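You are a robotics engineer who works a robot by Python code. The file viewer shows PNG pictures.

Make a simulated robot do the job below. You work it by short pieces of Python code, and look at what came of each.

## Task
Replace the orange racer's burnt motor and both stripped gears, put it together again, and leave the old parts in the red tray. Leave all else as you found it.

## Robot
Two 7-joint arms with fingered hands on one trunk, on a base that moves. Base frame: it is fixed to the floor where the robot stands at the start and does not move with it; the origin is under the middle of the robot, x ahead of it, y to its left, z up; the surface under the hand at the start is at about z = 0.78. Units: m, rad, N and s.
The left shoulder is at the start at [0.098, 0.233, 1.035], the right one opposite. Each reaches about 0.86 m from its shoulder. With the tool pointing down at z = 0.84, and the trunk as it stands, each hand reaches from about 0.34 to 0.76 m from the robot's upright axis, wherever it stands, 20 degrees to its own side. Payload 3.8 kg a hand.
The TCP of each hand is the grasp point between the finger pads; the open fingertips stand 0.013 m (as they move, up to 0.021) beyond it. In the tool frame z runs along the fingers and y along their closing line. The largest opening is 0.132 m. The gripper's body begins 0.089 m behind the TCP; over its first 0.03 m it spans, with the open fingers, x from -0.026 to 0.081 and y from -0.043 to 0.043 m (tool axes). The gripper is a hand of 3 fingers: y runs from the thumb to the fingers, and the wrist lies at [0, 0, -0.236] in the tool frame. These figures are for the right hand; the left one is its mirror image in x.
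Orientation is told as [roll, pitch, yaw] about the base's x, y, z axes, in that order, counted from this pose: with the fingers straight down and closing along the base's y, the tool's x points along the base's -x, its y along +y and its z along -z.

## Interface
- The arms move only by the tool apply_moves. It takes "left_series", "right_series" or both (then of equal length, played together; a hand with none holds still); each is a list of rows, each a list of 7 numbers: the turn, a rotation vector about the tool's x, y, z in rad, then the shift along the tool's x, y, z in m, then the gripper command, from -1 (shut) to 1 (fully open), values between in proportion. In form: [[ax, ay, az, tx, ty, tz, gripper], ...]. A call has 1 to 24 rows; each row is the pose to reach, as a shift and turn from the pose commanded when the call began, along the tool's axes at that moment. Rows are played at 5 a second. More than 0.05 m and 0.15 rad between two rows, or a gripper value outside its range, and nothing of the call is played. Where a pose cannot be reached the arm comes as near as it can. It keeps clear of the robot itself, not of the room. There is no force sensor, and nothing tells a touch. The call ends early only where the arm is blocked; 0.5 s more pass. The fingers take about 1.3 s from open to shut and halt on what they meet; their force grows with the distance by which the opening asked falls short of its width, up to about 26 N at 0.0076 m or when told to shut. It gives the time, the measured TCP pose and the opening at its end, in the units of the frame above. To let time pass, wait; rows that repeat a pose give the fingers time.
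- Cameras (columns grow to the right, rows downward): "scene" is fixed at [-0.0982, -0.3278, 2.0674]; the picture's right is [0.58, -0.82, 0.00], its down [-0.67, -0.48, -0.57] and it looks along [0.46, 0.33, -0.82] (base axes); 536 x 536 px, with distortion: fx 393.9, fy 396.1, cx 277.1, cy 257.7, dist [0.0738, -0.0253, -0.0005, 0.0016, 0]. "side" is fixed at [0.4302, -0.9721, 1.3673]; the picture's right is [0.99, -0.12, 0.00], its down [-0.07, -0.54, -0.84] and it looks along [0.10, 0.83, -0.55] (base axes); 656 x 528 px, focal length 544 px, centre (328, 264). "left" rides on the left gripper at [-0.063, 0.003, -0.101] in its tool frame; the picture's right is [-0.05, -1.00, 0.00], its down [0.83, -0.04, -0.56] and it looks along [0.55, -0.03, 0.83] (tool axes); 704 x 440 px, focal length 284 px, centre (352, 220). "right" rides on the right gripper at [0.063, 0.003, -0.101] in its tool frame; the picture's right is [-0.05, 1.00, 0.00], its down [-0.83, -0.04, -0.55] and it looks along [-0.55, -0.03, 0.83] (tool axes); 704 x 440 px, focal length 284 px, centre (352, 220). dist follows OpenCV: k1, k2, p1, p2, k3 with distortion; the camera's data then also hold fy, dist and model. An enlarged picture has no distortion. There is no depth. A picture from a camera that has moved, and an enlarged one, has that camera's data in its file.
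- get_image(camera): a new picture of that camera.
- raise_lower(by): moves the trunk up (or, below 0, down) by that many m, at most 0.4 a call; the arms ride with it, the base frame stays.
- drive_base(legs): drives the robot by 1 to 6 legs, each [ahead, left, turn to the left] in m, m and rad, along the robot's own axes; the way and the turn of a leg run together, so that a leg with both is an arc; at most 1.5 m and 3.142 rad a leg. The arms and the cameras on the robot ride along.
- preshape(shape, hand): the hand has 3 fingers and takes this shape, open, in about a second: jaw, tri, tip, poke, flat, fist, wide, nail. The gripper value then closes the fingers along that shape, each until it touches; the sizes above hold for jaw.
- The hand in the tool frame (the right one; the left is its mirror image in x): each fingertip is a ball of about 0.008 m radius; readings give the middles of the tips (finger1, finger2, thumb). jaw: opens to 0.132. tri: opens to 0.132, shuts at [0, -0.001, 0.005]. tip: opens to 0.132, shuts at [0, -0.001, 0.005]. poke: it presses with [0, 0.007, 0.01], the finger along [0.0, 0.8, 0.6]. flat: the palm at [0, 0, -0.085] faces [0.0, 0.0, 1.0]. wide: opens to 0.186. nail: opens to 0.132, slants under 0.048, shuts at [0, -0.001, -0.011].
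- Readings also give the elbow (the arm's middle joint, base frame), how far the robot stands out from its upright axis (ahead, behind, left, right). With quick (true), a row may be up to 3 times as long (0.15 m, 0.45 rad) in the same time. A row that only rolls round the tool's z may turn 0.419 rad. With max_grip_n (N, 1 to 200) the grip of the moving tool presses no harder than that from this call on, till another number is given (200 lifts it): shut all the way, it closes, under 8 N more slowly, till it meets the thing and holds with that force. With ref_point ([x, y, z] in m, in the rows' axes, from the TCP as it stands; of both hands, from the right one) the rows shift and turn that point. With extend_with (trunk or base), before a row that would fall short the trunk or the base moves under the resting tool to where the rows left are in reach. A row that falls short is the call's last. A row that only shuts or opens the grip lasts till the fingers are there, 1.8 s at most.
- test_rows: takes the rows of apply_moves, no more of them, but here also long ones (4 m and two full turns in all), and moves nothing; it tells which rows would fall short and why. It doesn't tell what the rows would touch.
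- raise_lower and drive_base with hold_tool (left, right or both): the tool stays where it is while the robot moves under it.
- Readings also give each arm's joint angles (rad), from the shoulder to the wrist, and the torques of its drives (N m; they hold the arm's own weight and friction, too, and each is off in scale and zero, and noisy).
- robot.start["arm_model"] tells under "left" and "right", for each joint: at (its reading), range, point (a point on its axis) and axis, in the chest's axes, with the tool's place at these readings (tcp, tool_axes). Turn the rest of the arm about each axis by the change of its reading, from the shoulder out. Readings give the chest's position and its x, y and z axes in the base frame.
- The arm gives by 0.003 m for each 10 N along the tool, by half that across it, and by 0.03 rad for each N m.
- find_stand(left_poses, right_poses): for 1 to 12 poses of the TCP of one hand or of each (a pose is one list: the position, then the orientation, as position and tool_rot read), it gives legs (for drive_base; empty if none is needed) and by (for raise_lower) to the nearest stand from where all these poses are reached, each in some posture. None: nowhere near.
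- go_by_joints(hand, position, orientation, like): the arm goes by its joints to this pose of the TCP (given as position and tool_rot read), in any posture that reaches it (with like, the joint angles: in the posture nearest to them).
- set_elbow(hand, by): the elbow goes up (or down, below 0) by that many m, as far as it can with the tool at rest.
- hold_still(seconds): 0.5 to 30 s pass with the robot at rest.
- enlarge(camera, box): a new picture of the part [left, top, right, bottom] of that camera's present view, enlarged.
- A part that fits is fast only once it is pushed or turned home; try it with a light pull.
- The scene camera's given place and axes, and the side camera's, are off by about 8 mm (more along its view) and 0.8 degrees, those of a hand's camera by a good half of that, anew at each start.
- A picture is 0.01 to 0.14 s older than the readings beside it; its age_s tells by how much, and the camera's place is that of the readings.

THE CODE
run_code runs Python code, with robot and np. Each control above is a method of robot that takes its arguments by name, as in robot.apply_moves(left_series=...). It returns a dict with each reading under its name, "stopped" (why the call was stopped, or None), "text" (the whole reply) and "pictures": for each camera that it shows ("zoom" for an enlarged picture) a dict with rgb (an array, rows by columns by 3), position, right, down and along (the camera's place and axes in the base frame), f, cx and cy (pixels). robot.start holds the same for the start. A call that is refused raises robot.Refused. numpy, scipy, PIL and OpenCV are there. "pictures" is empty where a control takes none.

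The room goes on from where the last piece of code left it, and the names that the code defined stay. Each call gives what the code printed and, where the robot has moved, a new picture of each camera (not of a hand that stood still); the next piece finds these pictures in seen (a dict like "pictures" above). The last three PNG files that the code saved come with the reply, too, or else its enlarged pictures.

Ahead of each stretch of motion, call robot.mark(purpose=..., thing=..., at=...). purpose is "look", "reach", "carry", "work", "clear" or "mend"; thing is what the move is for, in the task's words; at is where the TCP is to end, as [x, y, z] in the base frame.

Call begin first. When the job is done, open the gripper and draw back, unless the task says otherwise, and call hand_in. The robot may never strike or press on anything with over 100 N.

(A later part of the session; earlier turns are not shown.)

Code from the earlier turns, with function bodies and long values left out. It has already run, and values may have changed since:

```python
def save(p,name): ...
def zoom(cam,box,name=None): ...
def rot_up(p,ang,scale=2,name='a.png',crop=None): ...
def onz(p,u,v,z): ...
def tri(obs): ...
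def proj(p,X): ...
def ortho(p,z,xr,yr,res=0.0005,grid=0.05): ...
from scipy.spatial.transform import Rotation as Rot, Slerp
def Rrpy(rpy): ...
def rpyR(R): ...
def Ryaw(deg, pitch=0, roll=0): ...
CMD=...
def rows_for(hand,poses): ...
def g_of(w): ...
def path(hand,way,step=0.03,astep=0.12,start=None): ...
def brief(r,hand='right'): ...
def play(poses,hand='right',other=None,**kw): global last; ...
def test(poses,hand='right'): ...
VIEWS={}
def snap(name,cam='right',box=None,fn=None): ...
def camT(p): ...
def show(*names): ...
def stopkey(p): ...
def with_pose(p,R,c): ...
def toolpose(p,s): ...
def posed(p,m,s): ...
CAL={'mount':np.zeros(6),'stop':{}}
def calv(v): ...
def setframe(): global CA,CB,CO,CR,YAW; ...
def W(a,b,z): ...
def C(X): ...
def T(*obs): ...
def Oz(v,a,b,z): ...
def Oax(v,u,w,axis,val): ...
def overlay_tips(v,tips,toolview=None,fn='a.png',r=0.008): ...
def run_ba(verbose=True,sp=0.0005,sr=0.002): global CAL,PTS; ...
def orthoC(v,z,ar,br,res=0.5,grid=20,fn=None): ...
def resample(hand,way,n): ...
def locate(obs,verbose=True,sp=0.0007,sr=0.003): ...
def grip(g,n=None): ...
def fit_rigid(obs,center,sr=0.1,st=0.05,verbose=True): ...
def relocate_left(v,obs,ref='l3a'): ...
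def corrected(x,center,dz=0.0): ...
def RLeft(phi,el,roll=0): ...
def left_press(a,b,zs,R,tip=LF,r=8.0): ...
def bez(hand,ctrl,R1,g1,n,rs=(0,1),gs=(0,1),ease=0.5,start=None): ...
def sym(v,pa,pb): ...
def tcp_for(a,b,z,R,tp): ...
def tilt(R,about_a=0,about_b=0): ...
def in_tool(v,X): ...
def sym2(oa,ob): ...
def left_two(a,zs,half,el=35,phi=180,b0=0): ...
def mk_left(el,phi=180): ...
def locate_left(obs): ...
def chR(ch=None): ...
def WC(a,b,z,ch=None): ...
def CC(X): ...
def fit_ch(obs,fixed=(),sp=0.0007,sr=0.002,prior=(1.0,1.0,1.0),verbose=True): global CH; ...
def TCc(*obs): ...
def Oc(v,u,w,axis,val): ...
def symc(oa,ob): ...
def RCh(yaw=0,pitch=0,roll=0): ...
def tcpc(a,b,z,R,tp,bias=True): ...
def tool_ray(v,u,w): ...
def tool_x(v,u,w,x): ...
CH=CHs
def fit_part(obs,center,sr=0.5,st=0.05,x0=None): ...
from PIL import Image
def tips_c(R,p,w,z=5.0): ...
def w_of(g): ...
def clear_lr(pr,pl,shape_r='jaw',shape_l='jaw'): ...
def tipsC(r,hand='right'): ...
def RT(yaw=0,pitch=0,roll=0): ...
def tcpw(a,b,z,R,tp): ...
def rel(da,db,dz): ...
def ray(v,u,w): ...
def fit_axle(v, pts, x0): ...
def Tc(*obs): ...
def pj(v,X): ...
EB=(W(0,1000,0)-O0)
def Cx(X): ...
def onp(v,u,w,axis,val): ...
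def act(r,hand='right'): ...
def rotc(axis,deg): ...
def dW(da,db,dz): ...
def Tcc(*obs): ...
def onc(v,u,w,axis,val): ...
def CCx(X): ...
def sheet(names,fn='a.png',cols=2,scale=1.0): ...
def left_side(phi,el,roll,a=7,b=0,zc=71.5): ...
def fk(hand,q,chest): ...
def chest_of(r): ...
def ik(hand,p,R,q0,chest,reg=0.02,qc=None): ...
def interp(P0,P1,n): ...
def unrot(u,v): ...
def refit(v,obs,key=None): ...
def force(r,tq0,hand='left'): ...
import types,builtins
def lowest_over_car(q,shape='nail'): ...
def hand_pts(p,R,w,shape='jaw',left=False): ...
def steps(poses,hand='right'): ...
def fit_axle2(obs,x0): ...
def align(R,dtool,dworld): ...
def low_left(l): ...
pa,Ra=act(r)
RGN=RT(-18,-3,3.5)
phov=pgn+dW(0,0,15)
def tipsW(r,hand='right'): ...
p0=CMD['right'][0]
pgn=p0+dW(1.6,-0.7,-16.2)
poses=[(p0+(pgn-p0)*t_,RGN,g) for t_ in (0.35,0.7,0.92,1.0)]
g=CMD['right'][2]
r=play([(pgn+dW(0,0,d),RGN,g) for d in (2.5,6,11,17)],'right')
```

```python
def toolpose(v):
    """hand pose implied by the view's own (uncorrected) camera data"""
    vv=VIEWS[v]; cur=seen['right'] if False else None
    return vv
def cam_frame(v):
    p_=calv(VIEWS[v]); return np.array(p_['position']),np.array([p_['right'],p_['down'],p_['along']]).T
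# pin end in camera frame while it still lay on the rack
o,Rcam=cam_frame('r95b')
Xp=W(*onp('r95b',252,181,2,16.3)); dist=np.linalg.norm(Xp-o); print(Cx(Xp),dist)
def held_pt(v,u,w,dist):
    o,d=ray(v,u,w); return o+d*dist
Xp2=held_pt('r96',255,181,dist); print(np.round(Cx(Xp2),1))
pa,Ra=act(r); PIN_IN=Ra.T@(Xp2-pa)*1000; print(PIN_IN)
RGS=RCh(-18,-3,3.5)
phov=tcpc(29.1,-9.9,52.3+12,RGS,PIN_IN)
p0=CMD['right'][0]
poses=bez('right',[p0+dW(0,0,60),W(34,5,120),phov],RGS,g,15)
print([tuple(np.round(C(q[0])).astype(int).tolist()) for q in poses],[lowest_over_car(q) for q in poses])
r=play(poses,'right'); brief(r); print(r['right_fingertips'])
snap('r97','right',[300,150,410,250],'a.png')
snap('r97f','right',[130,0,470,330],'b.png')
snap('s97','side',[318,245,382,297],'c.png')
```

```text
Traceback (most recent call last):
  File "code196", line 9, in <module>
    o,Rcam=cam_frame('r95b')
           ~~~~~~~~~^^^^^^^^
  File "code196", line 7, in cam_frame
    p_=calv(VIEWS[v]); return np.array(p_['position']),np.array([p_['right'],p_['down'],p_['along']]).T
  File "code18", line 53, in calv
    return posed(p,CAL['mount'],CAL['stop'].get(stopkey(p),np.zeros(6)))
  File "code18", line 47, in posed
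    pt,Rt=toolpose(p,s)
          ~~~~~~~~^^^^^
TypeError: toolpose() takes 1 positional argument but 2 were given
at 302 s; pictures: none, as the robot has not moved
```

```python
import gc,dis,linecache
c_=[o_ for o_ in gc.get_objects() if isinstance(o_,types.FunctionType) and o_.__name__=='toolpose']
print(c_,[f_.__code__.co_filename for f_ in c_])
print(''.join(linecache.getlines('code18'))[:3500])
```

```text
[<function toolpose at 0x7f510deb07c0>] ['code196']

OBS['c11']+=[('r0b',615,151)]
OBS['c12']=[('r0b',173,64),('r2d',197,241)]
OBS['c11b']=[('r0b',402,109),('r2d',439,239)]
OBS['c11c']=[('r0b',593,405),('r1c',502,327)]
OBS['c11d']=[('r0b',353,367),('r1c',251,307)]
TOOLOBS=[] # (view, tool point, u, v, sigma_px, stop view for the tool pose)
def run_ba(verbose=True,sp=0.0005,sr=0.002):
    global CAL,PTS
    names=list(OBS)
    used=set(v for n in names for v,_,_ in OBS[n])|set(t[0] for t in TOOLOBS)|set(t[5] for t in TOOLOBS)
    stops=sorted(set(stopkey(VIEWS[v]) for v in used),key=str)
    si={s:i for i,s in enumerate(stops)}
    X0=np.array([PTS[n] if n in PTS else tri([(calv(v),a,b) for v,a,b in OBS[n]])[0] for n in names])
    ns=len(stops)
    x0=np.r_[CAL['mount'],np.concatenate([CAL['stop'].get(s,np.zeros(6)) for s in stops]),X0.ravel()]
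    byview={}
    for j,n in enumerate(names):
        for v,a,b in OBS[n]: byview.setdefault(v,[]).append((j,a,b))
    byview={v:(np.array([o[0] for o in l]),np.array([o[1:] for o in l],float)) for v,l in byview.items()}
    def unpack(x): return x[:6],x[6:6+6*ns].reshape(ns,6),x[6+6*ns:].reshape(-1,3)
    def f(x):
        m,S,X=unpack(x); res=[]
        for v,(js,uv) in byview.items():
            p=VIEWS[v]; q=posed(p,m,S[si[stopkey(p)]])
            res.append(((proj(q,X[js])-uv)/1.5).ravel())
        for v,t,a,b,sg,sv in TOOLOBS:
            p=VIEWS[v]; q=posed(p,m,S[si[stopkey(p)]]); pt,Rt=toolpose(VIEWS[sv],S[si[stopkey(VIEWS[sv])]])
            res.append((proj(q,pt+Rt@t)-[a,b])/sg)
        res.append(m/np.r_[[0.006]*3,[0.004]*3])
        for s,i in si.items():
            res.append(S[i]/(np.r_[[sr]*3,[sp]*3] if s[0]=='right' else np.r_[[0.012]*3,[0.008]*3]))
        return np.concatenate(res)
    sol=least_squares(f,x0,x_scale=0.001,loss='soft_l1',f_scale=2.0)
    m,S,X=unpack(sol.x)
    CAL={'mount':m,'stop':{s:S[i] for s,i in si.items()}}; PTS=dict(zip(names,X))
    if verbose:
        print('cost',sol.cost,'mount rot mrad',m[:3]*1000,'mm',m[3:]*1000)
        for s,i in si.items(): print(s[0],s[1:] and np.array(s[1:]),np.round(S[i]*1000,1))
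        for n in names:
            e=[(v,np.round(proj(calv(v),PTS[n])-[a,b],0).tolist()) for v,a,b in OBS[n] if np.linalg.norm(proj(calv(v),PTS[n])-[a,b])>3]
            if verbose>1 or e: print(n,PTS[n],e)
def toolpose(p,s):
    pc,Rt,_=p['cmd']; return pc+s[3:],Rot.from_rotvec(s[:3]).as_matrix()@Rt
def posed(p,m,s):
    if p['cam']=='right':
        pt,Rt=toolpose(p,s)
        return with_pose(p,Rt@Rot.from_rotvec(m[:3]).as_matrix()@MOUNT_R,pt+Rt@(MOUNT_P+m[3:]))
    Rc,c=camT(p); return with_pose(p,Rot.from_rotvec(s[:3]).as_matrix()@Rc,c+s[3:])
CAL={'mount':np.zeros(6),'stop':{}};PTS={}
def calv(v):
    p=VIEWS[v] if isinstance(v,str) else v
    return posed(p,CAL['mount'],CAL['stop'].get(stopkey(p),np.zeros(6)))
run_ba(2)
at 302 s; pictures: none, as the robot has not moved
```

```python
def toolpose(p,s):
    pc,Rt,_=p['cmd']; return pc+s[3:],Rot.from_rotvec(s[:3]).as_matrix()@Rt
import re
defs={}
for k in range(0,200):
    for ln in linecache.getlines('code%d'%k):
        m_=re.match(r'def (\w+)\(',ln)
        if m_: defs.setdefault(m_.group(1),[]).append(k)
print({n:v_ for n,v_ in defs.items() if len(v_)>1})
print([n for n in defs if not isinstance(globals().get(n),types.FunctionType)])
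```

```text
{'ray': [7, 114], 'run_ba': [18, 22], 'toolpose': [18, 196, 198], 'tipsC': [73, 106], 'hand_pts': [102, 152]}
['held_pt']
at 302 s; pictures: none, as the robot has not moved
```

```python
Xp=W(*onp('r95b',252,181,2,16.3)); o,_=ray('r95b',252,181); dist=np.linalg.norm(Xp-o)
o_,d_=tool_ray('r96',255,181); PIN_IN=o_+d_*dist*1000; print(np.round(Cx(Xp),1),in_tool('r95b',Xp),PIN_IN)
RGS=RCh(-18,-3,3.5)
phov=tcpc(29.1,-9.9,52.3+12,RGS,PIN_IN)
p0=CMD['right'][0]; g=CMD['right'][2]
poses=bez('right',[p0+dW(0,0,60),W(34,5,120),phov],RGS,g,15)
print([tuple(np.round(C(q[0])).astype(int).tolist()) for q in poses],[lowest_over_car(q) for q in poses])
r=play(poses,'right'); print(r['right_fingertips'])
snap('r97','right',[300,150,410,250],'a.png')
snap('r97f','right',[130,0,470,330],'b.png')
snap('s97','side',[318,245,382,297],'c.png')
```

```text
[ -0.5 165.6  16.3] [ 4.9 -9.5 -0.8] [ 4.939  -9.1661 -0.7635]
[(7, 172, 42), (8, 167, 52), (9, 159, 62), (11, 147, 71), (14, 133, 79), (16, 117, 85), (19, 100, 90), (22, 82, 93), (25, 65, 95), (28, 48, 94), (30, 32, 92), (33, 18, 88), (35, 7, 81), (36, 0, 72), (37, -2, 64)] [None, None, None, None, None, None, 116.4, 100.2, 97.3, 95.6, 93.4, 88.9, 82.0, 73.3, 65.1]
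t 305.2 right pos [ 0.5631 -0.1634  0.8451] err mm [-2.1  0.8  1.2] rot err mrad [0. 4. 5.] w 0.0068 stopped None
[[0.0126, 0.0129, -0.0115], [-0.0122, 0.0098, -0.0117], [-0.0005, -0.0125, -0.0119]]
at 305 s; pictures: scene, right, side, a.png, b.png, c.png
```

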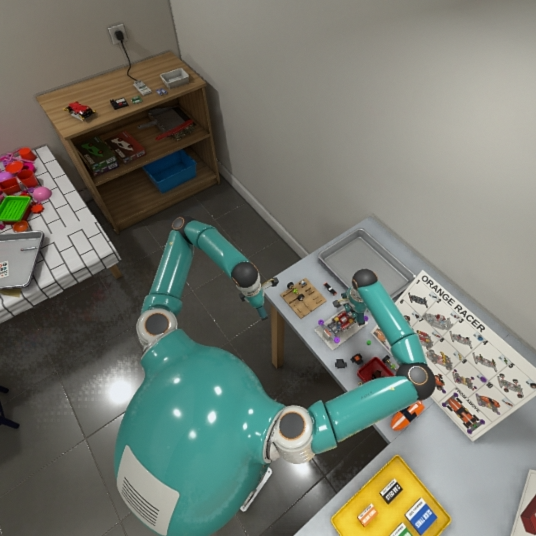

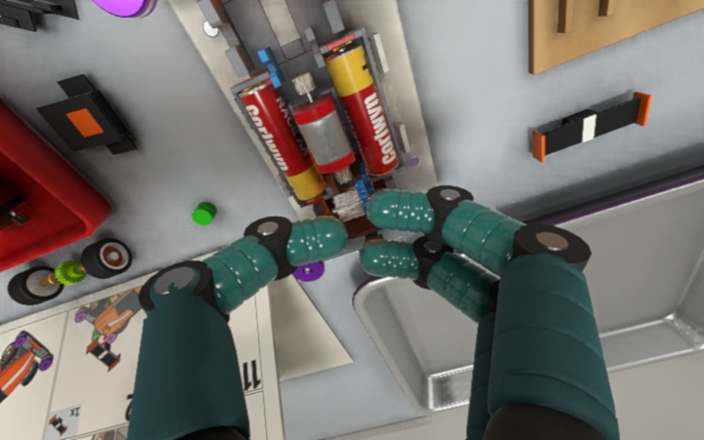

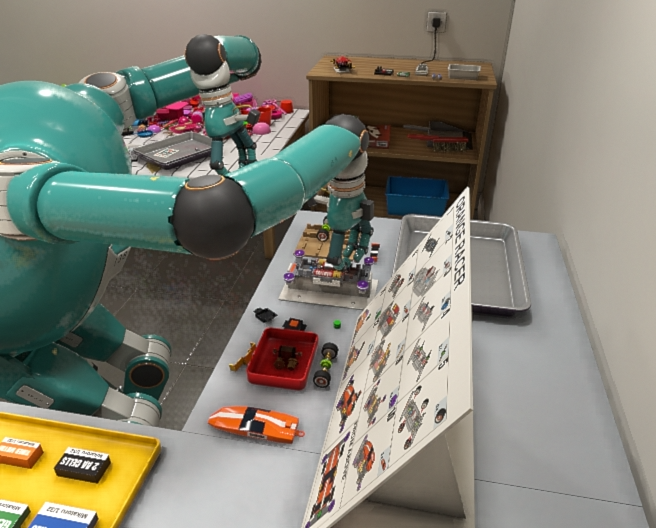

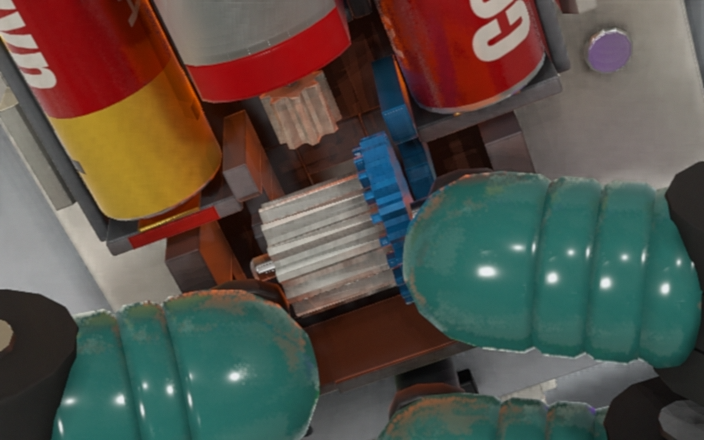

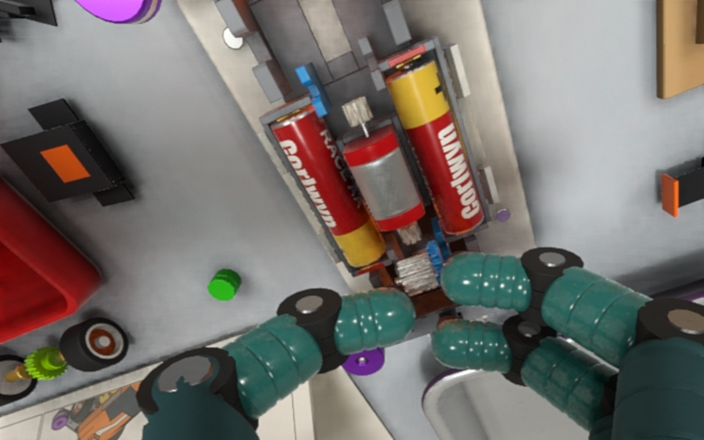

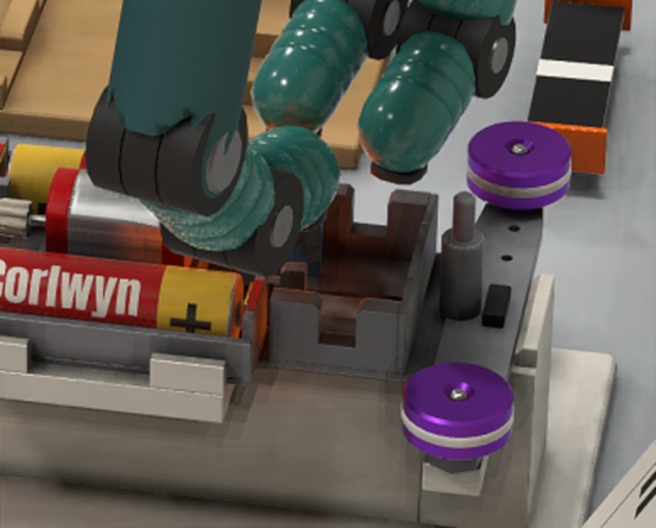

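```python
def ov(v,pts,fn='a.png',scale=2,col=(0,255,0)):
    from PIL import ImageDraw
    im=Image.fromarray(VIEWS[v]['rgb']); im=im.resize((im.size[0]*scale,im.size[1]*scale),Image.LANCZOS); dr=ImageDraw.Draw(im)
    for X_ in pts:
        (u,w),_=pj(v,X_); u=(u+0.5)*scale; w=(w+0.5)*scale; dr.line([u-5,w,u+5,w],fill=col); dr.line([u,w-5,u,w+5],fill=col)
    im.save(fn)
# landmark coordinates from earlier fitted views
CHsave=CH.copy()
CH=np.array([0.28,0.36,-0.26])
for nm,u,v,z in [('front red mark',433,342,53),('front red mark',483,340,53),('front red mark',483,347,53),('front red mark',433,349,53)]: print(nm,onc('r88c',u,v,2,z))
CH=CHsave
snap('r97g','right',[230,20,390,130],'b.png')
snap('r97h','right',[280,250,340,295],'c.png')
LM=[(26.9,-22.4,53),(28.3,-22.4,53),(28.3,-12.5,53),(26.9,-12.5,53),(23.1,-10,53.9),(23.1,-7.4,53.9),(26.7,-10,53.9),(26.7,-7.4,53.9),(23.1,7.4,53.9),(23.1,10,53.9),(26.7,10,53.9),(26.7,7.4,53.9),(30.6,-19.8,53.5),(30.6,-16,53.5),(30.6,19.8,53.5),(30.6,16,53.5),(12.5,0,62.5),(29.1,-9.9,52.3)]
ov('r97',[WC(*x_) for x_ in LM])
```

```text
front red mark [-27.5  13.1  53. ]
front red mark [-27.4  22.3  53. ]
front red mark [-26.1  22.4  53. ]
front red mark [-26.1  13.1  53. ]
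at 305 s; pictures: b.png, c.png, a.png
```

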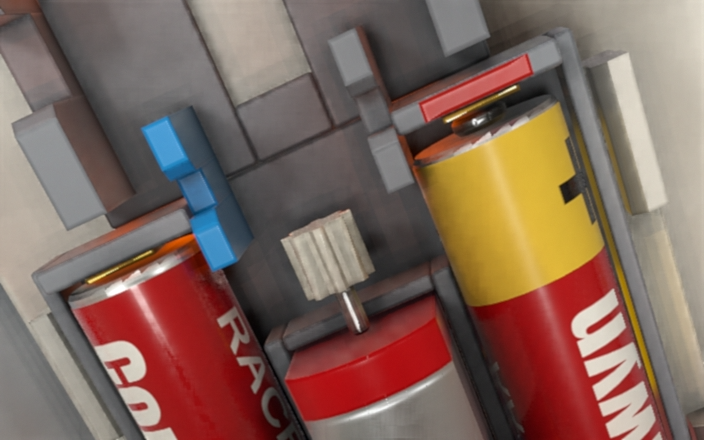

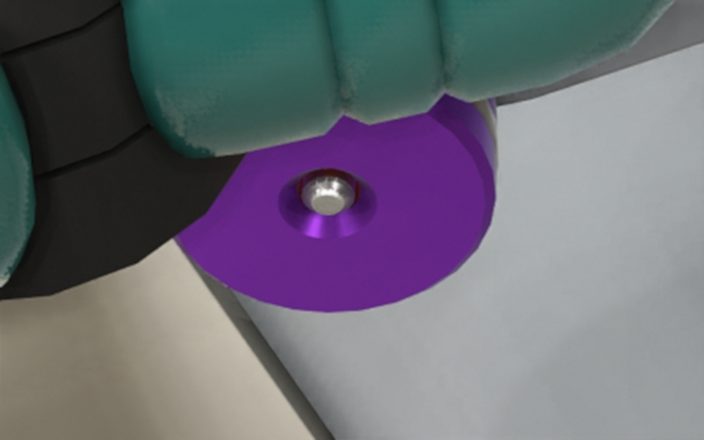

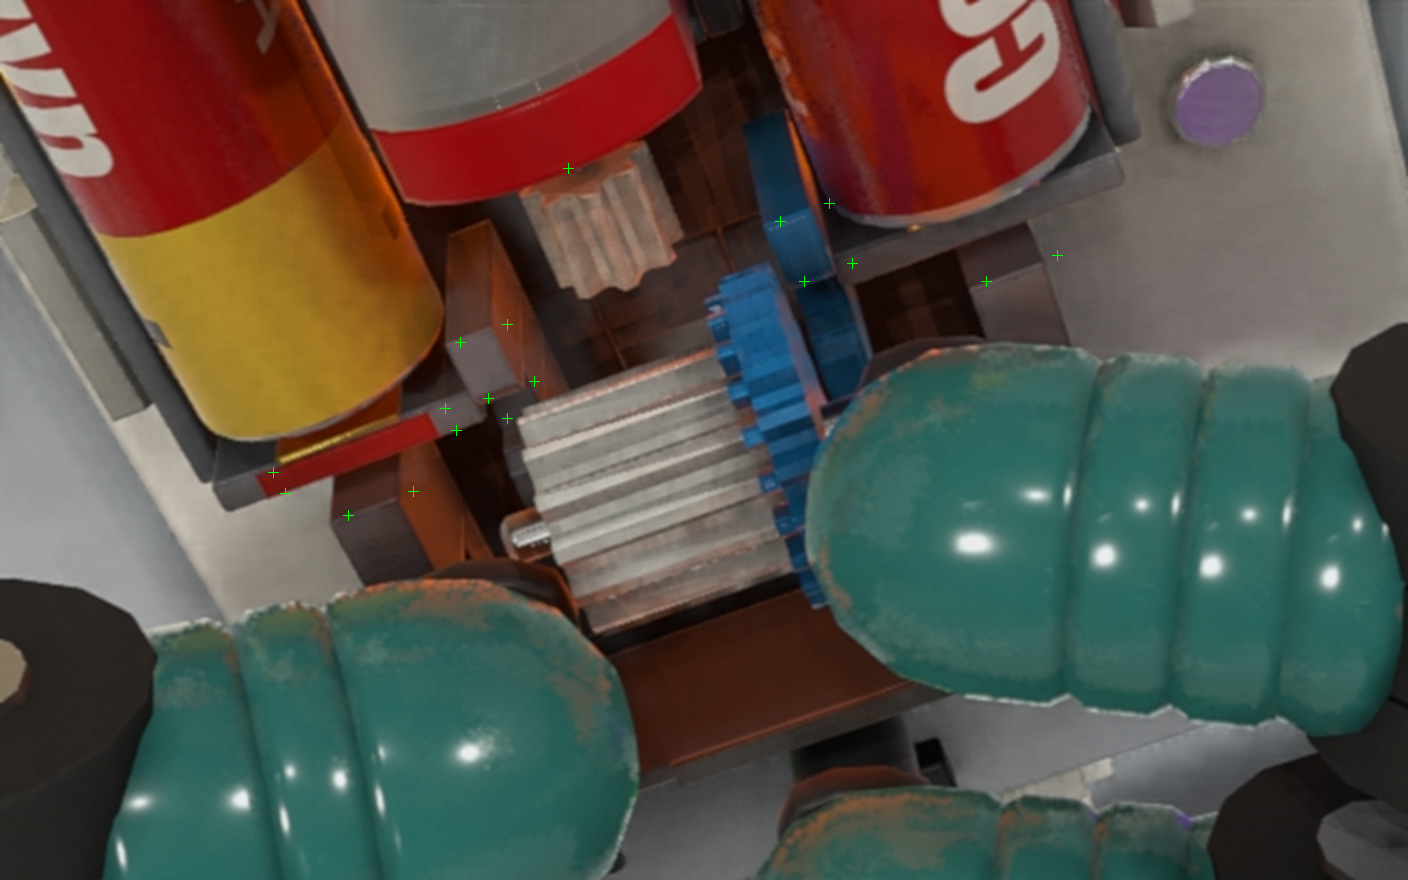

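```python
o2=[((26.9,-22.4,53),258,478),((28.3,-22.4,53),268,497),((28.3,-12.7,53),440,435),((26.9,-12.7,53),431,414),((23.1,-10,53.9),447,345),((23.1,-7.4,53.9),492,329),((26.7,-10,53.9),476,402),((26.7,-7.4,53.9),521,386),((23.1,7.4,53.9),766,224),((23.1,10,53.9),810,208),((26.7,10,53.9),832,270),((26.7,7.4,53.9),789,285),((30.6,-19.8,53.5),332,520),((30.6,-16,53.5),398,500),((30.6,16,53.5),975,282),((30.6,19.8,53.5),1042,260)]
obs=[('r97',m_,u/2-0.5,v/2-0.5) for m_,u,v in o2]+[('r97g',(-27.5,13.1,53),421,104),('r97g',(-27.5,22.3,53),525,54),('r97g',(-26.1,22.3,53),532,74),('r97g',(-26.1,13.1,53),428,124),('r97h','RR',327,200),('s97','RR',457,394),('s97','RL',518,148),('s97',(61,0,66.8),463,197)]
fit_ch(obs,fixed=[('r97','scrRL',609,51)])
def held(v,tp):
    p_=VIEWS[v]; pt,Rt=toolpose(p_,CAL['stop'].get(stopkey(p_),np.zeros(6))); return np.round(CCx(pt+Rt@np.array(tp)/1000),2),Rt
print(held('r97',PIN_IN)[0])
o_,d_=tool_ray('r97',254,270); print(o_+d_*dist*1000,PIN_IN)
Rt=held('r97',PIN_IN)[1]
# gear axis direction in the hand: as it lay on the rack
GDIR=VIEWS['r95b']['cmd'][1].T@EB; d=Rt@GDIR; print(CCx(WC(0,0,0)+d*0.1)/100)
```

```text
chassis [-0.12 -0.03 -0.38] res [ 2. -0.  3.  1. -0.  1. -1.  1. -0.  1.  1.  1. -1.  1. -0.  0. -1.  2.  1.  1.  2. -0. -1.  1.  2.  0.  1. -2. -3.  3. -2.  1.  2. -3. -2.  2. -3. -0.  1.
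 -5. -0. -3. -0. -2.  1. -1. -0. -1.  2. -1.]
  right rot mrad [6.2 2.9 0.6] shift [-0.85  0.47  0.84]
[28.67 -8.98 64.62]
[ 4.8644 -9.2673 -0.8219] [ 4.939  -9.1661 -0.7635]
[-0.0028  1.      0.0064]
at 305 s; pictures: none, as the robot has not moved
```

```python
p0=CMD['right'][0]; g=CMD['right'][2]
r=play([(p0+dW(0.4,-1.3,-1.5),RGS,g),(p0+dW(0.4,-1.3,-3.4),RGS,g)],'right')
snap('r98','right',[305,160,395,235],'a.png')
ov('r98',[WC(*x_) for x_ in LM],'a.png')
```

```text
t 306.0 right pos [ 0.5652 -0.1641  0.8408] err mm [-0.   1.4  0.3] rot err mrad [-1.  3.  5.] w 0.0068 stopped None
at 306 s; pictures: scene, right, side, a.png
```

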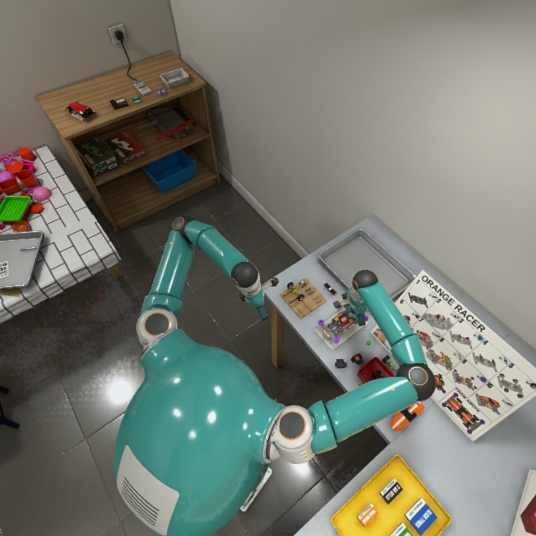

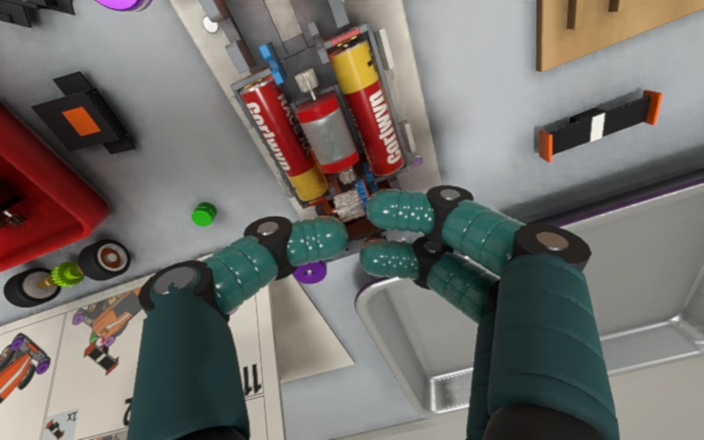

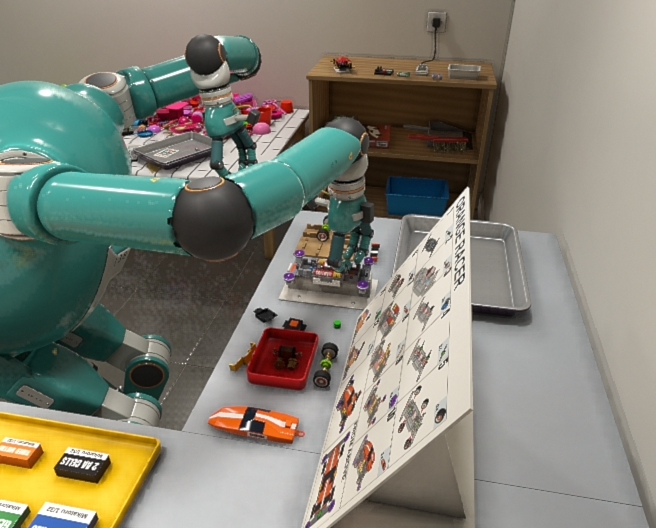

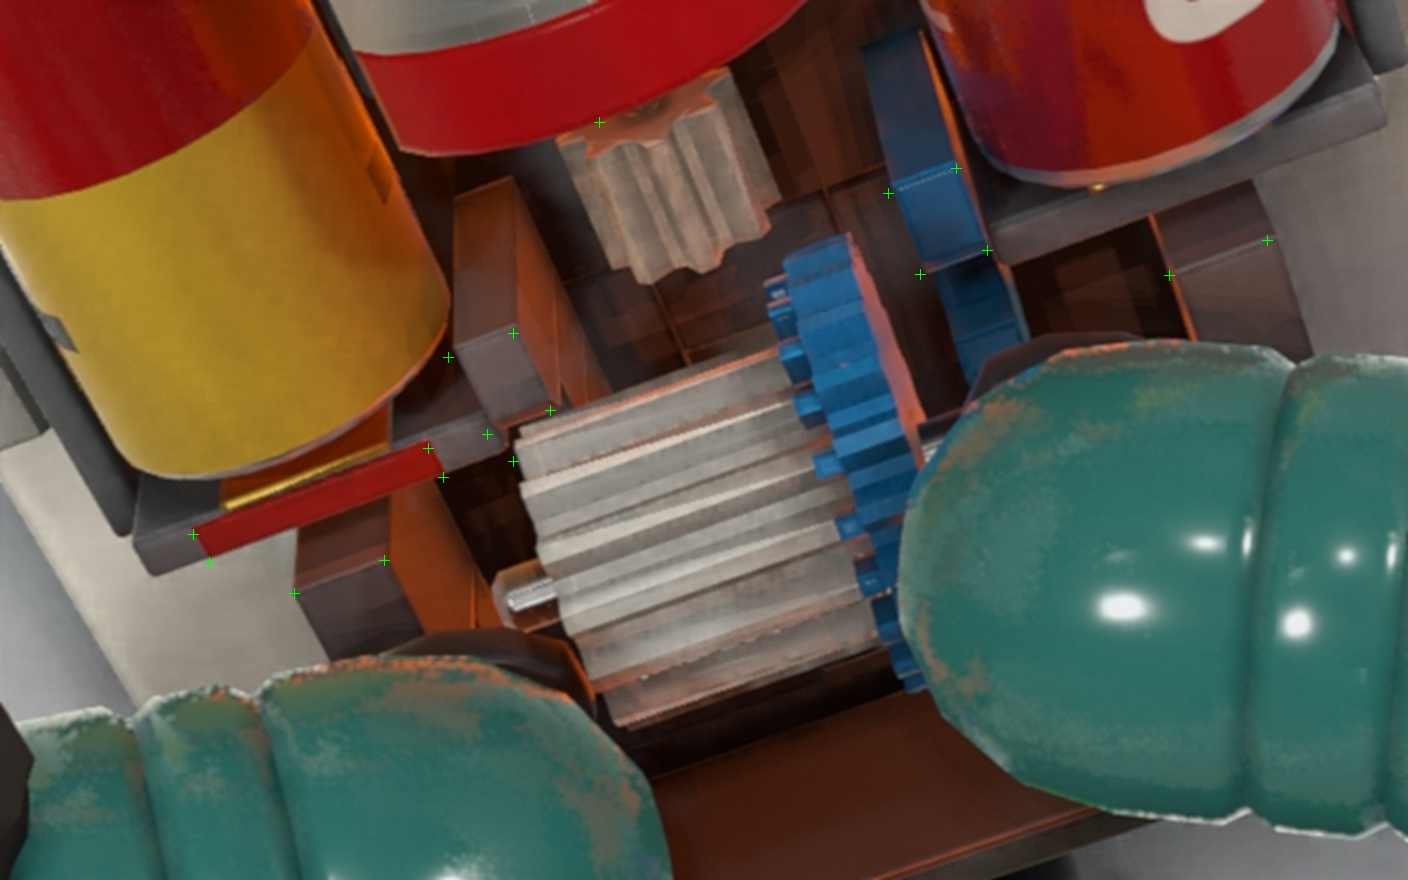

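```python
o2=[((26.9,-22.4,53),196,533),((28.3,-22.4,53),210,559),((28.3,-12.7,53),445,472),((26.9,-12.7,53),432,444),((23.1,-10,53.9),457,350),((23.1,-7.4,53.9),522,327),((26.7,-10,53.9),496,424),((26.7,-7.4,53.9),559,402),((23.1,7.4,53.9),896,191),((23.1,10,53.9),958,169),((26.7,10,53.9),988,250),((26.7,7.4,53.9),927,271),((30.6,-19.8,53.5),296,592),((30.6,-16,53.5),388,558),((30.6,16,53.5),1174,274),((30.6,19.8,53.5),1270,240)]
fit_ch([('r98',m_,u/2-0.5,v/2-0.5) for m_,u,v in o2],prior=(0.05,0.05,0.05),sp=0.001,sr=0.003)
o_,d_=tool_ray('r98',249.5,298); pin=held('r98',o_+d_*dist*1000)[0]; print('pin end',pin)
za=pin[2]
print('small end at pin root',onc('r98',556/2,592/2,2,za),'front tooth',onc('r98',516/2,430/2,2,za+3),'rear tooth',onc('r98',620/2,722/2,2,za+3))
print('crown back: front rim',onc('r98',850/2,234/2,2,za-3),'pin root',onc('r98',920/2,440/2,2,za))
```

```text
chassis [-0.12 -0.03 -0.4 ] res [ 1. -2.  2. -1. -1.  1. -1.  1. -1.  1. -1.  1. -2.  3. -1.  2. -1. -0.  2. -2.  2. -1. -1.  0.  2. -2.  0. -1. -0. -0.  0. -1.]
  right rot mrad [1.1 0.9 3.6] shift [-0.1  -0.16  0.35]
pin end [ 29.67 -11.04  60.66]
small end at pin root [30.3 -9.  60.7] front tooth [21.7 -7.1 63.7] rear tooth [34.7 -8.4 63.7]
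crown back: front rim [22.2  5.6 57.7] pin root [29.4  5.5 60.7]
at 306 s; pictures: none, as the robot has not moved
```

```python
p0=CMD['right'][0]; g=CMD['right'][2]
r=play([(p0+dW(-0.5,1.5,0),RGS,g),(p0+dW(-0.5,1.5,-1.2),RGS,g),(p0+dW(-0.5,1.4,-3),RGS,g),(p0+dW(-0.5,1.4,-4.5),RGS,g)],'right'); print(r['right_fingertips'])
snap('r99','right',[305,160,395,235],'a.png')
ov('r99',[WC(*x_) for x_ in LM],'a.png')
```

```text
t 307.0 right pos [ 0.5651 -0.1656  0.8373] err mm [-0.1 -1.6  1.3] rot err mrad [-1.  3.  5.] w 0.0068 stopped None
[[0.0126, 0.0129, -0.0115], [-0.0122, 0.0098, -0.0117], [-0.0005, -0.0125, -0.0119]]
at 307 s; pictures: scene, right, side, a.png
```

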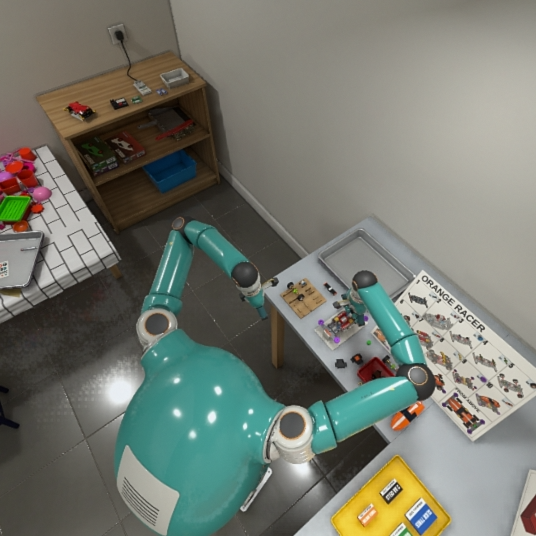

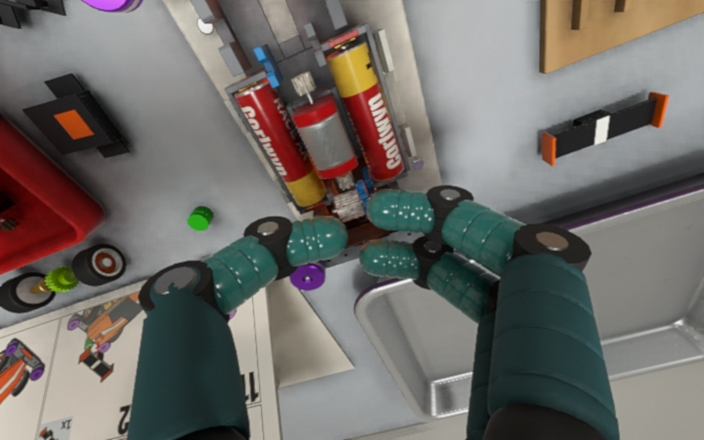

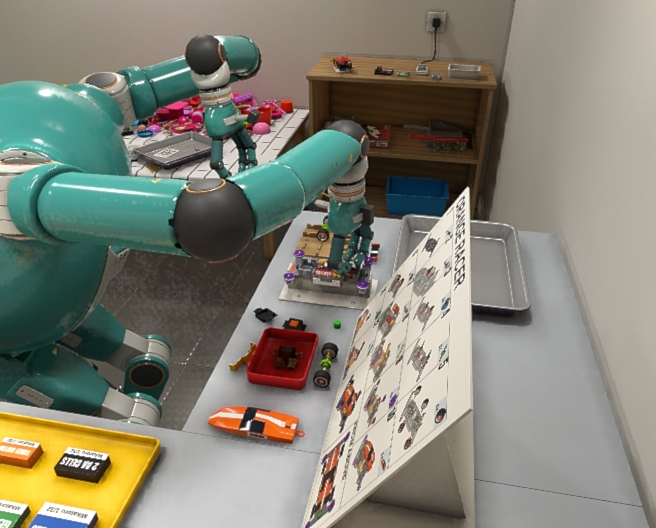

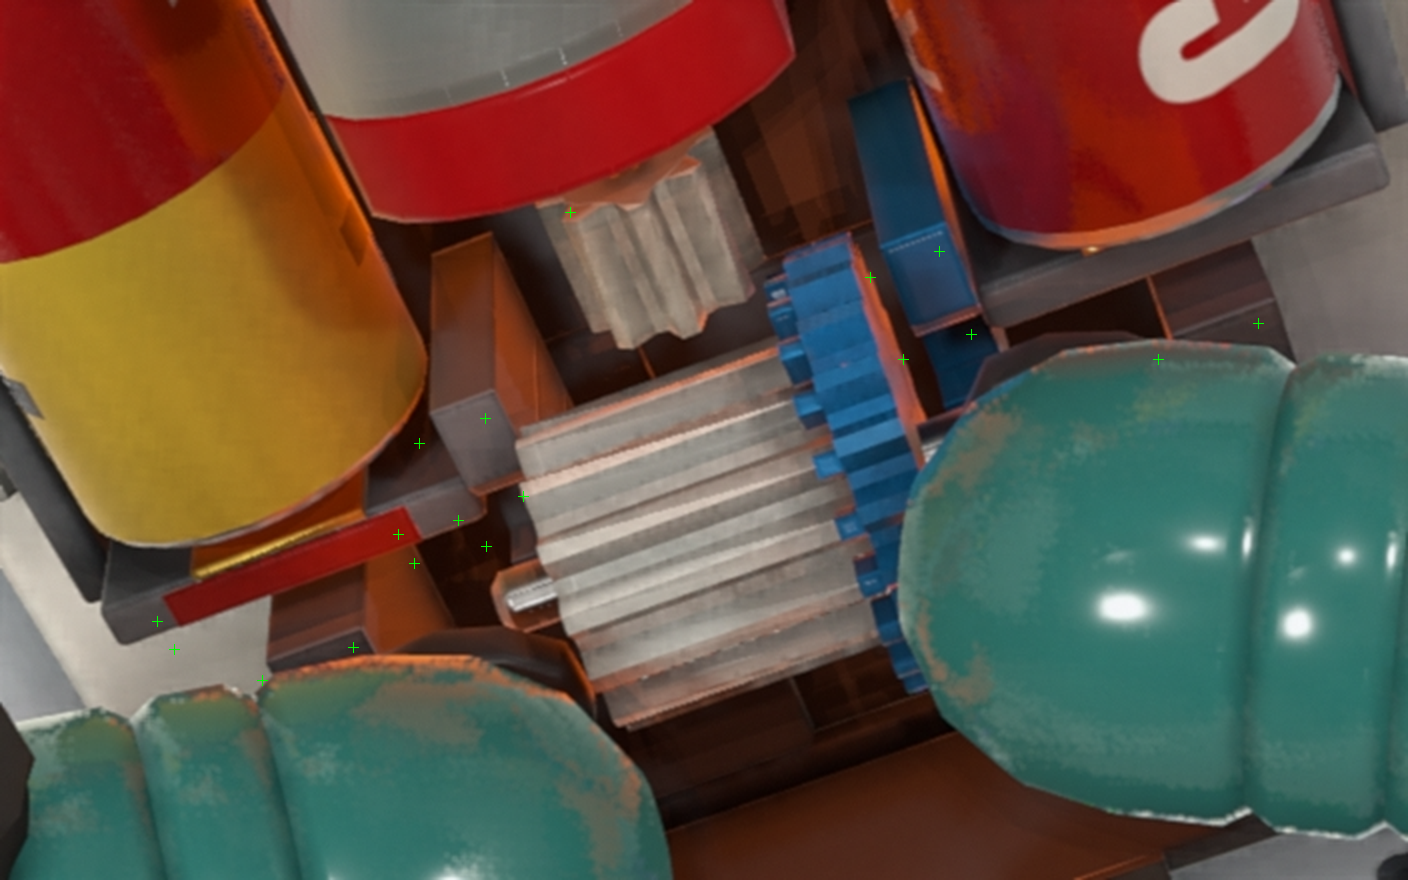

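```python
o2=[((26.9,-22.4,53),165,596),((28.3,-22.4,53),178,624),((28.3,-12.7,53),420,537),((26.9,-12.7,53),407,508),((23.1,-10,53.9),430,413),((23.1,-7.4,53.9),494,390),((26.7,-10,53.9),468,488),((23.1,7.4,53.9),884,251),((23.1,10,53.9),945,229),((26.7,10,53.9),978,311),((26.7,7.4,53.9),915,332),((30.6,-19.8,53.5),270,660),((30.6,-16,53.5),365,626),((30.6,16,53.5),1170,335),((30.6,19.8,53.5),1274,298)]
fit_ch([('r99',m_,u/2-0.5,v/2-0.5) for m_,u,v in o2],prior=(0.05,0.05,0.05),sp=0.001,sr=0.003)
o_,d_=tool_ray('r99',249.5,298); pin=held('r99',o_+d_*dist*1000)[0]; print('pin end',pin)
za=pin[2]
print('small end at pin root',onc('r99',556/2,592/2,2,za),'front tooth',onc('r99',516/2,430/2,2,za+3),'rear tooth',onc('r99',620/2,722/2,2,za+3))
print('crown back: front rim',onc('r99',850/2,234/2,2,za-3),'pin root',onc('r99',920/2,440/2,2,za))
```

```text
chassis [-0.12 -0.03 -0.41] res [ 0. -0.  2.  0. -1.  1. -2.  1. -1.  2.  0.  1. -0.  3. -1. -0.  3. -2.  2. -1. -1.  1.  0. -2. -1. -2.  0. -0. -2.  0.]
  right rot mrad [-1.2  1.   2. ] shift [ 0.71 -0.67  0.29]
pin end [ 29.97 -10.13  56.12]
small end at pin root [30.6 -8.1 56.1] front tooth [22.  -6.2 59.1] rear tooth [35.  -7.5 59.1]
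crown back: front rim [22.5  6.5 53.1] pin root [29.7  6.4 56.1]
at 307 s; pictures: none, as the robot has not moved
```

```python
p0=CMD['right'][0]; g=CMD['right'][2]
robot.mark(purpose='work',thing='press the new rear gear home',at=[float(x_) for x_ in p0+dW(-0.9,0.2,-4)])
r=play([(p0+dW(-0.9,0.2,-0.5),RGS,g),(p0+dW(-0.9,0.2,-2),RGS,g),(p0+dW(-0.9,0.2,-4),RGS,g),(p0+dW(-0.9,0.2,-6),RGS,g),(p0+dW(-0.9,0.2,-7.5),RGS,g)],'right'); print(r['right_fingertips'],tipsC(r))
snap('r100','right',[305,160,395,235],'a.png')
ov('r100',[],'a.png')
snap('s100','side',[325,255,365,287],'b.png')
```

```text
t 308.3 right pos [ 0.5647 -0.1625  0.8326] err mm [0.3 1.1 4.1] rot err mrad [-1.  1.  3.] w 0.0067 stopped None
[[0.0126, 0.0129, -0.0115], [-0.0122, 0.0098, -0.0117], [-0.0005, -0.0125, -0.0119]] [array([27.4, 14.6, 64.6]), array([50. ,  4.1, 65.3]), array([ 32.1, -13.5,  63.6])]
at 308 s; pictures: scene, right, side, a.png, b.png
```

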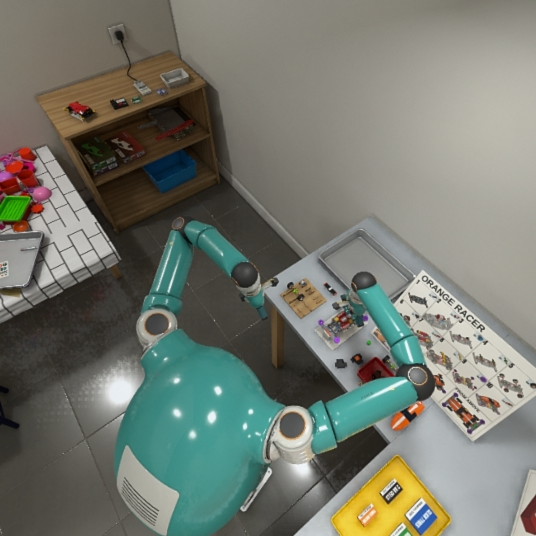

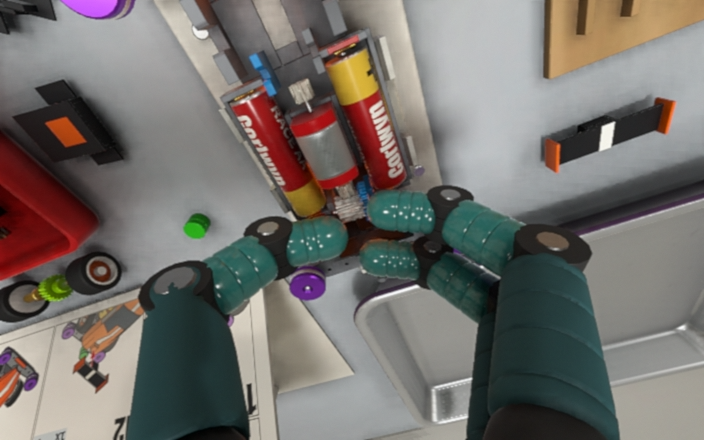

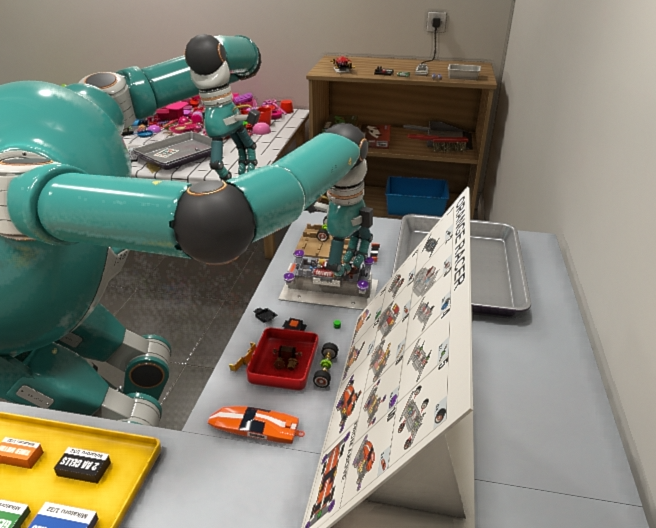

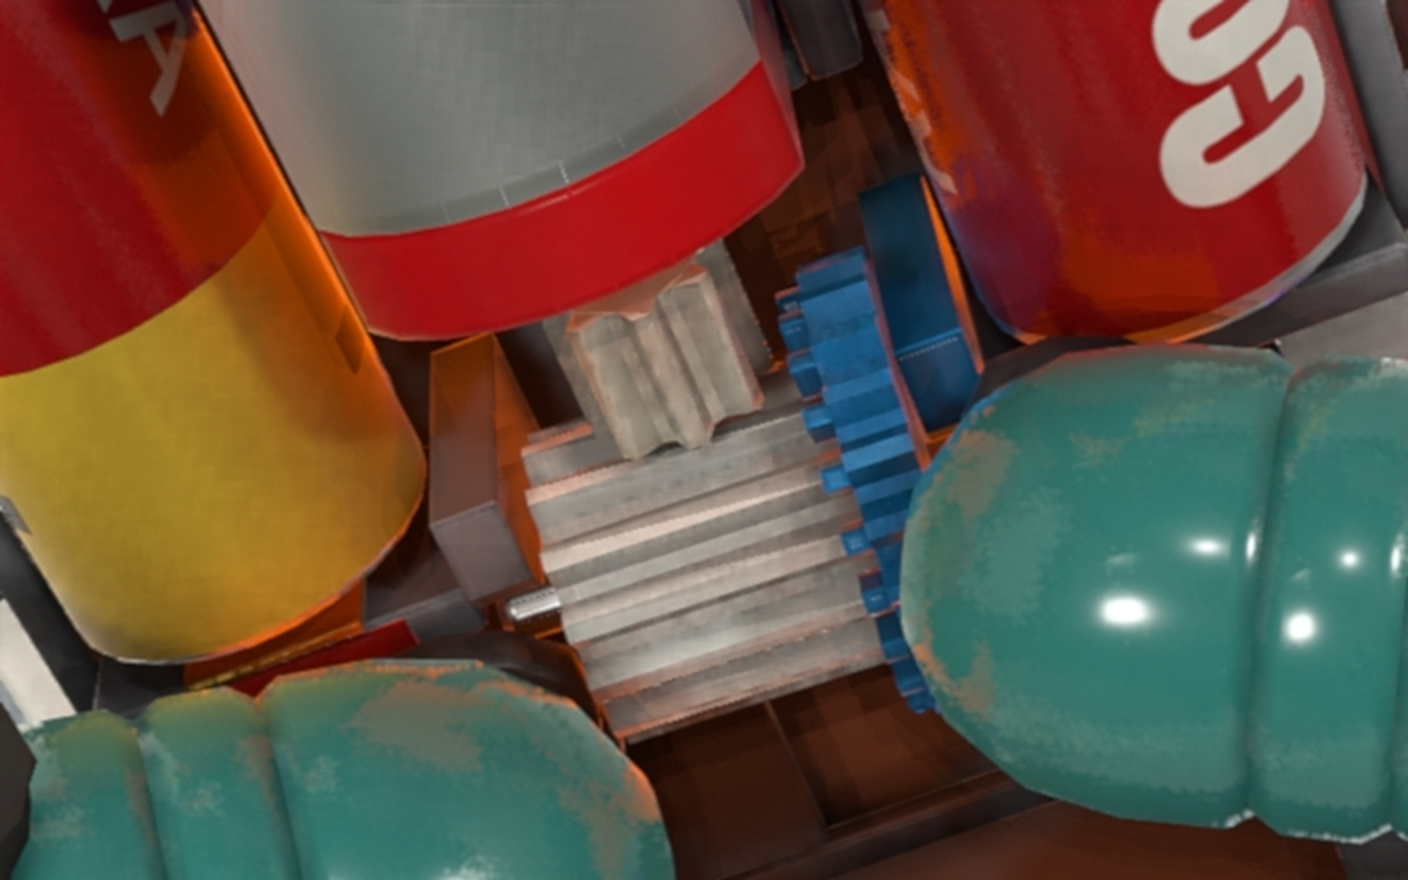

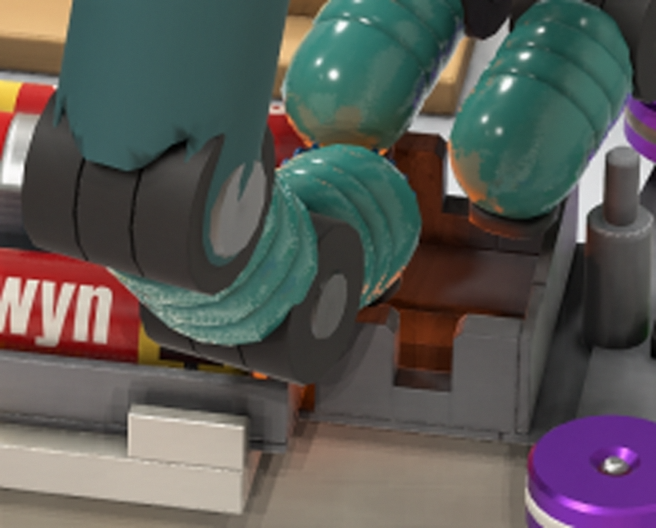

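```python
p0=CMD['right'][0]; g=CMD['right'][2]
robot.mark(purpose='work',thing='light pull on the new rear gear',at=[float(x_) for x_ in p0+dW(0,0,6)])
r=play([(p0+dW(0,0,d),RGS,g) for d in (2.5,4.5,6)],'right'); print(r['right_fingertips'],tipsC(r))
snap('r101','right',[305,160,395,235],'a.png')
snap('s101','side',[325,255,365,287],'b.png')
```

```text
t 309.0 right pos [ 0.564  -0.1636  0.8353] err mm [-0.4 -0.   0.8] rot err mrad [-3.  0.  6.] w 0.0058 stopped None
[[0.0118, 0.0124, -0.011], [-0.0118, 0.0084, -0.0124], [0.0007, -0.012, -0.0115]] [array([27.6, 12.7, 66.8]), array([48.8,  1.6, 68.6]), array([ 30.9, -13.9,  65.9])]
at 309 s; pictures: scene, right, side, a.png, b.png
```

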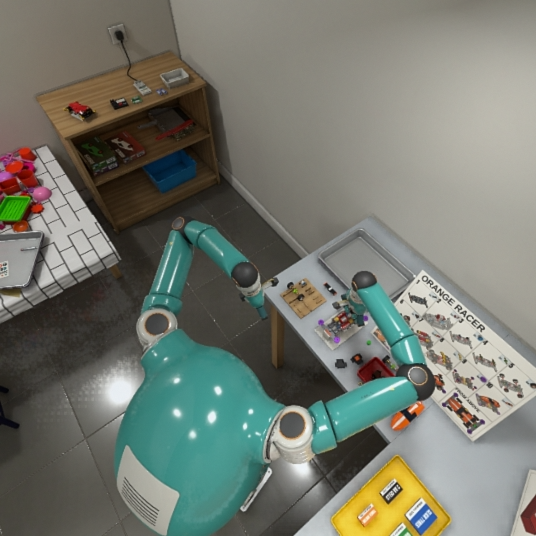

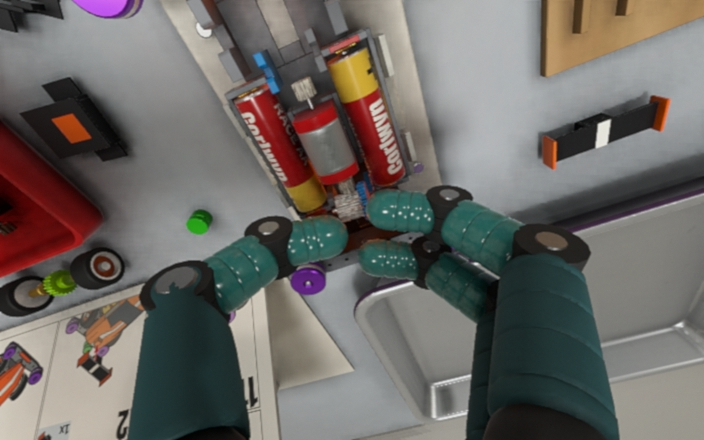

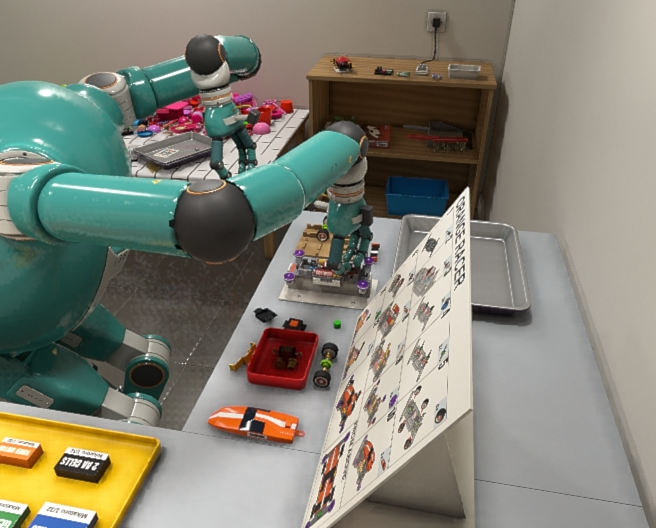

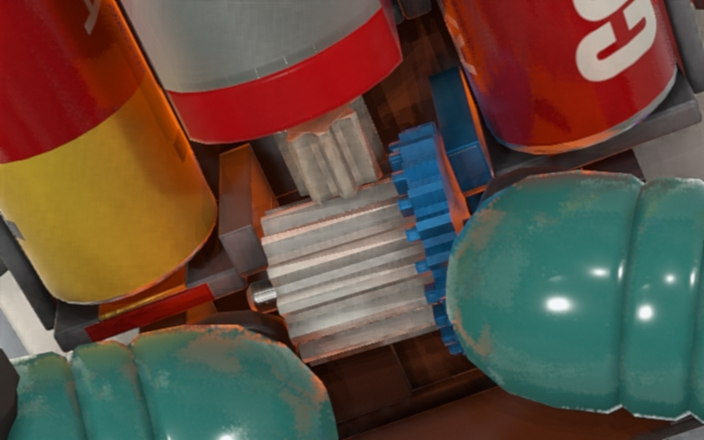

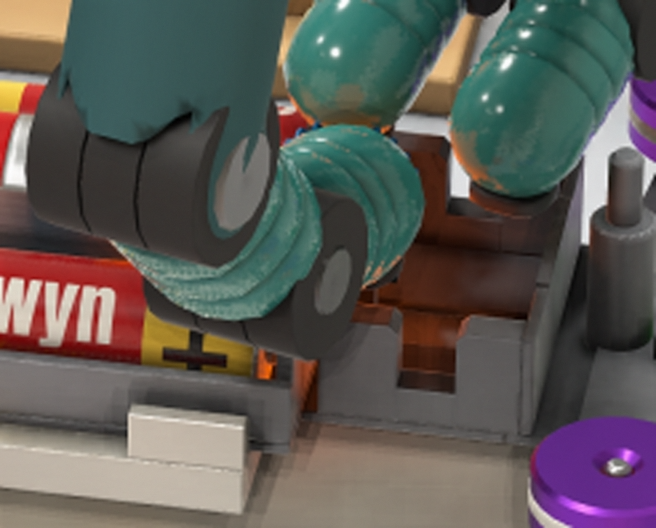

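```python
p0=CMD['right'][0]; g=CMD['right'][2]
robot.mark(purpose='work',thing='press the new rear gear home',at=[float(x_) for x_ in p0+dW(-2.5,10,0)])
pd=p0+dW(0,0,-2.5)
go=g_of(0.0135)
r=play([(p0+dW(0,0,-1.5),RGS,g),(pd,RGS,g),(pd,RGS,go)],'right',max_grip_n=30); print(r['right_fingertips'],tipsC(r))
poses=[(pd+dW(0,0,4),RGS,go),(pd+dW(0,0.5,9),RGS,go),(pd+dW(-1,5,11.5),RGS,go),(pd+dW(-1.8,10,10.5),RGS,go),(pd+dW(-1.8,10.5,8.5),RGS,go)]
r=play(poses,'right'); print(r['right_fingertips'],tipsC(r))
snap('r102','right',[295,160,405,260],'a.png')
snap('s102','side',[325,255,365,287],'b.png')
```

```text
t 310.3 right pos [ 0.5656 -0.1643  0.8339] err mm [ 1.2 -0.7  1.9] rot err mrad [-3.  0.  6.] w 0.0115 stopped None
[[0.0122, 0.0152, -0.0098], [-0.012, 0.0128, -0.0126], [0.0009, -0.0166, -0.0111]] [array([29.9, 15.4, 64.4]), array([52.1,  5.6, 67.8]), array([ 31.1, -18.4,  63.7])]
t 311.6 right pos [ 0.5643 -0.152   0.8422] err mm [-1.5  1.   1.7] rot err mrad [-3.  0.  6.] w 0.0128 stopped None
[[0.0122, 0.0152, -0.0098], [-0.0117, 0.0141, -0.0114], [0.0009, -0.0166, -0.0111]] [array([24.9, 26.7, 72.7]), array([47.2, 18.3, 75. ]), array([26. , -7.1, 72. ])]
at 312 s; pictures: scene, right, side, a.png, b.png
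```

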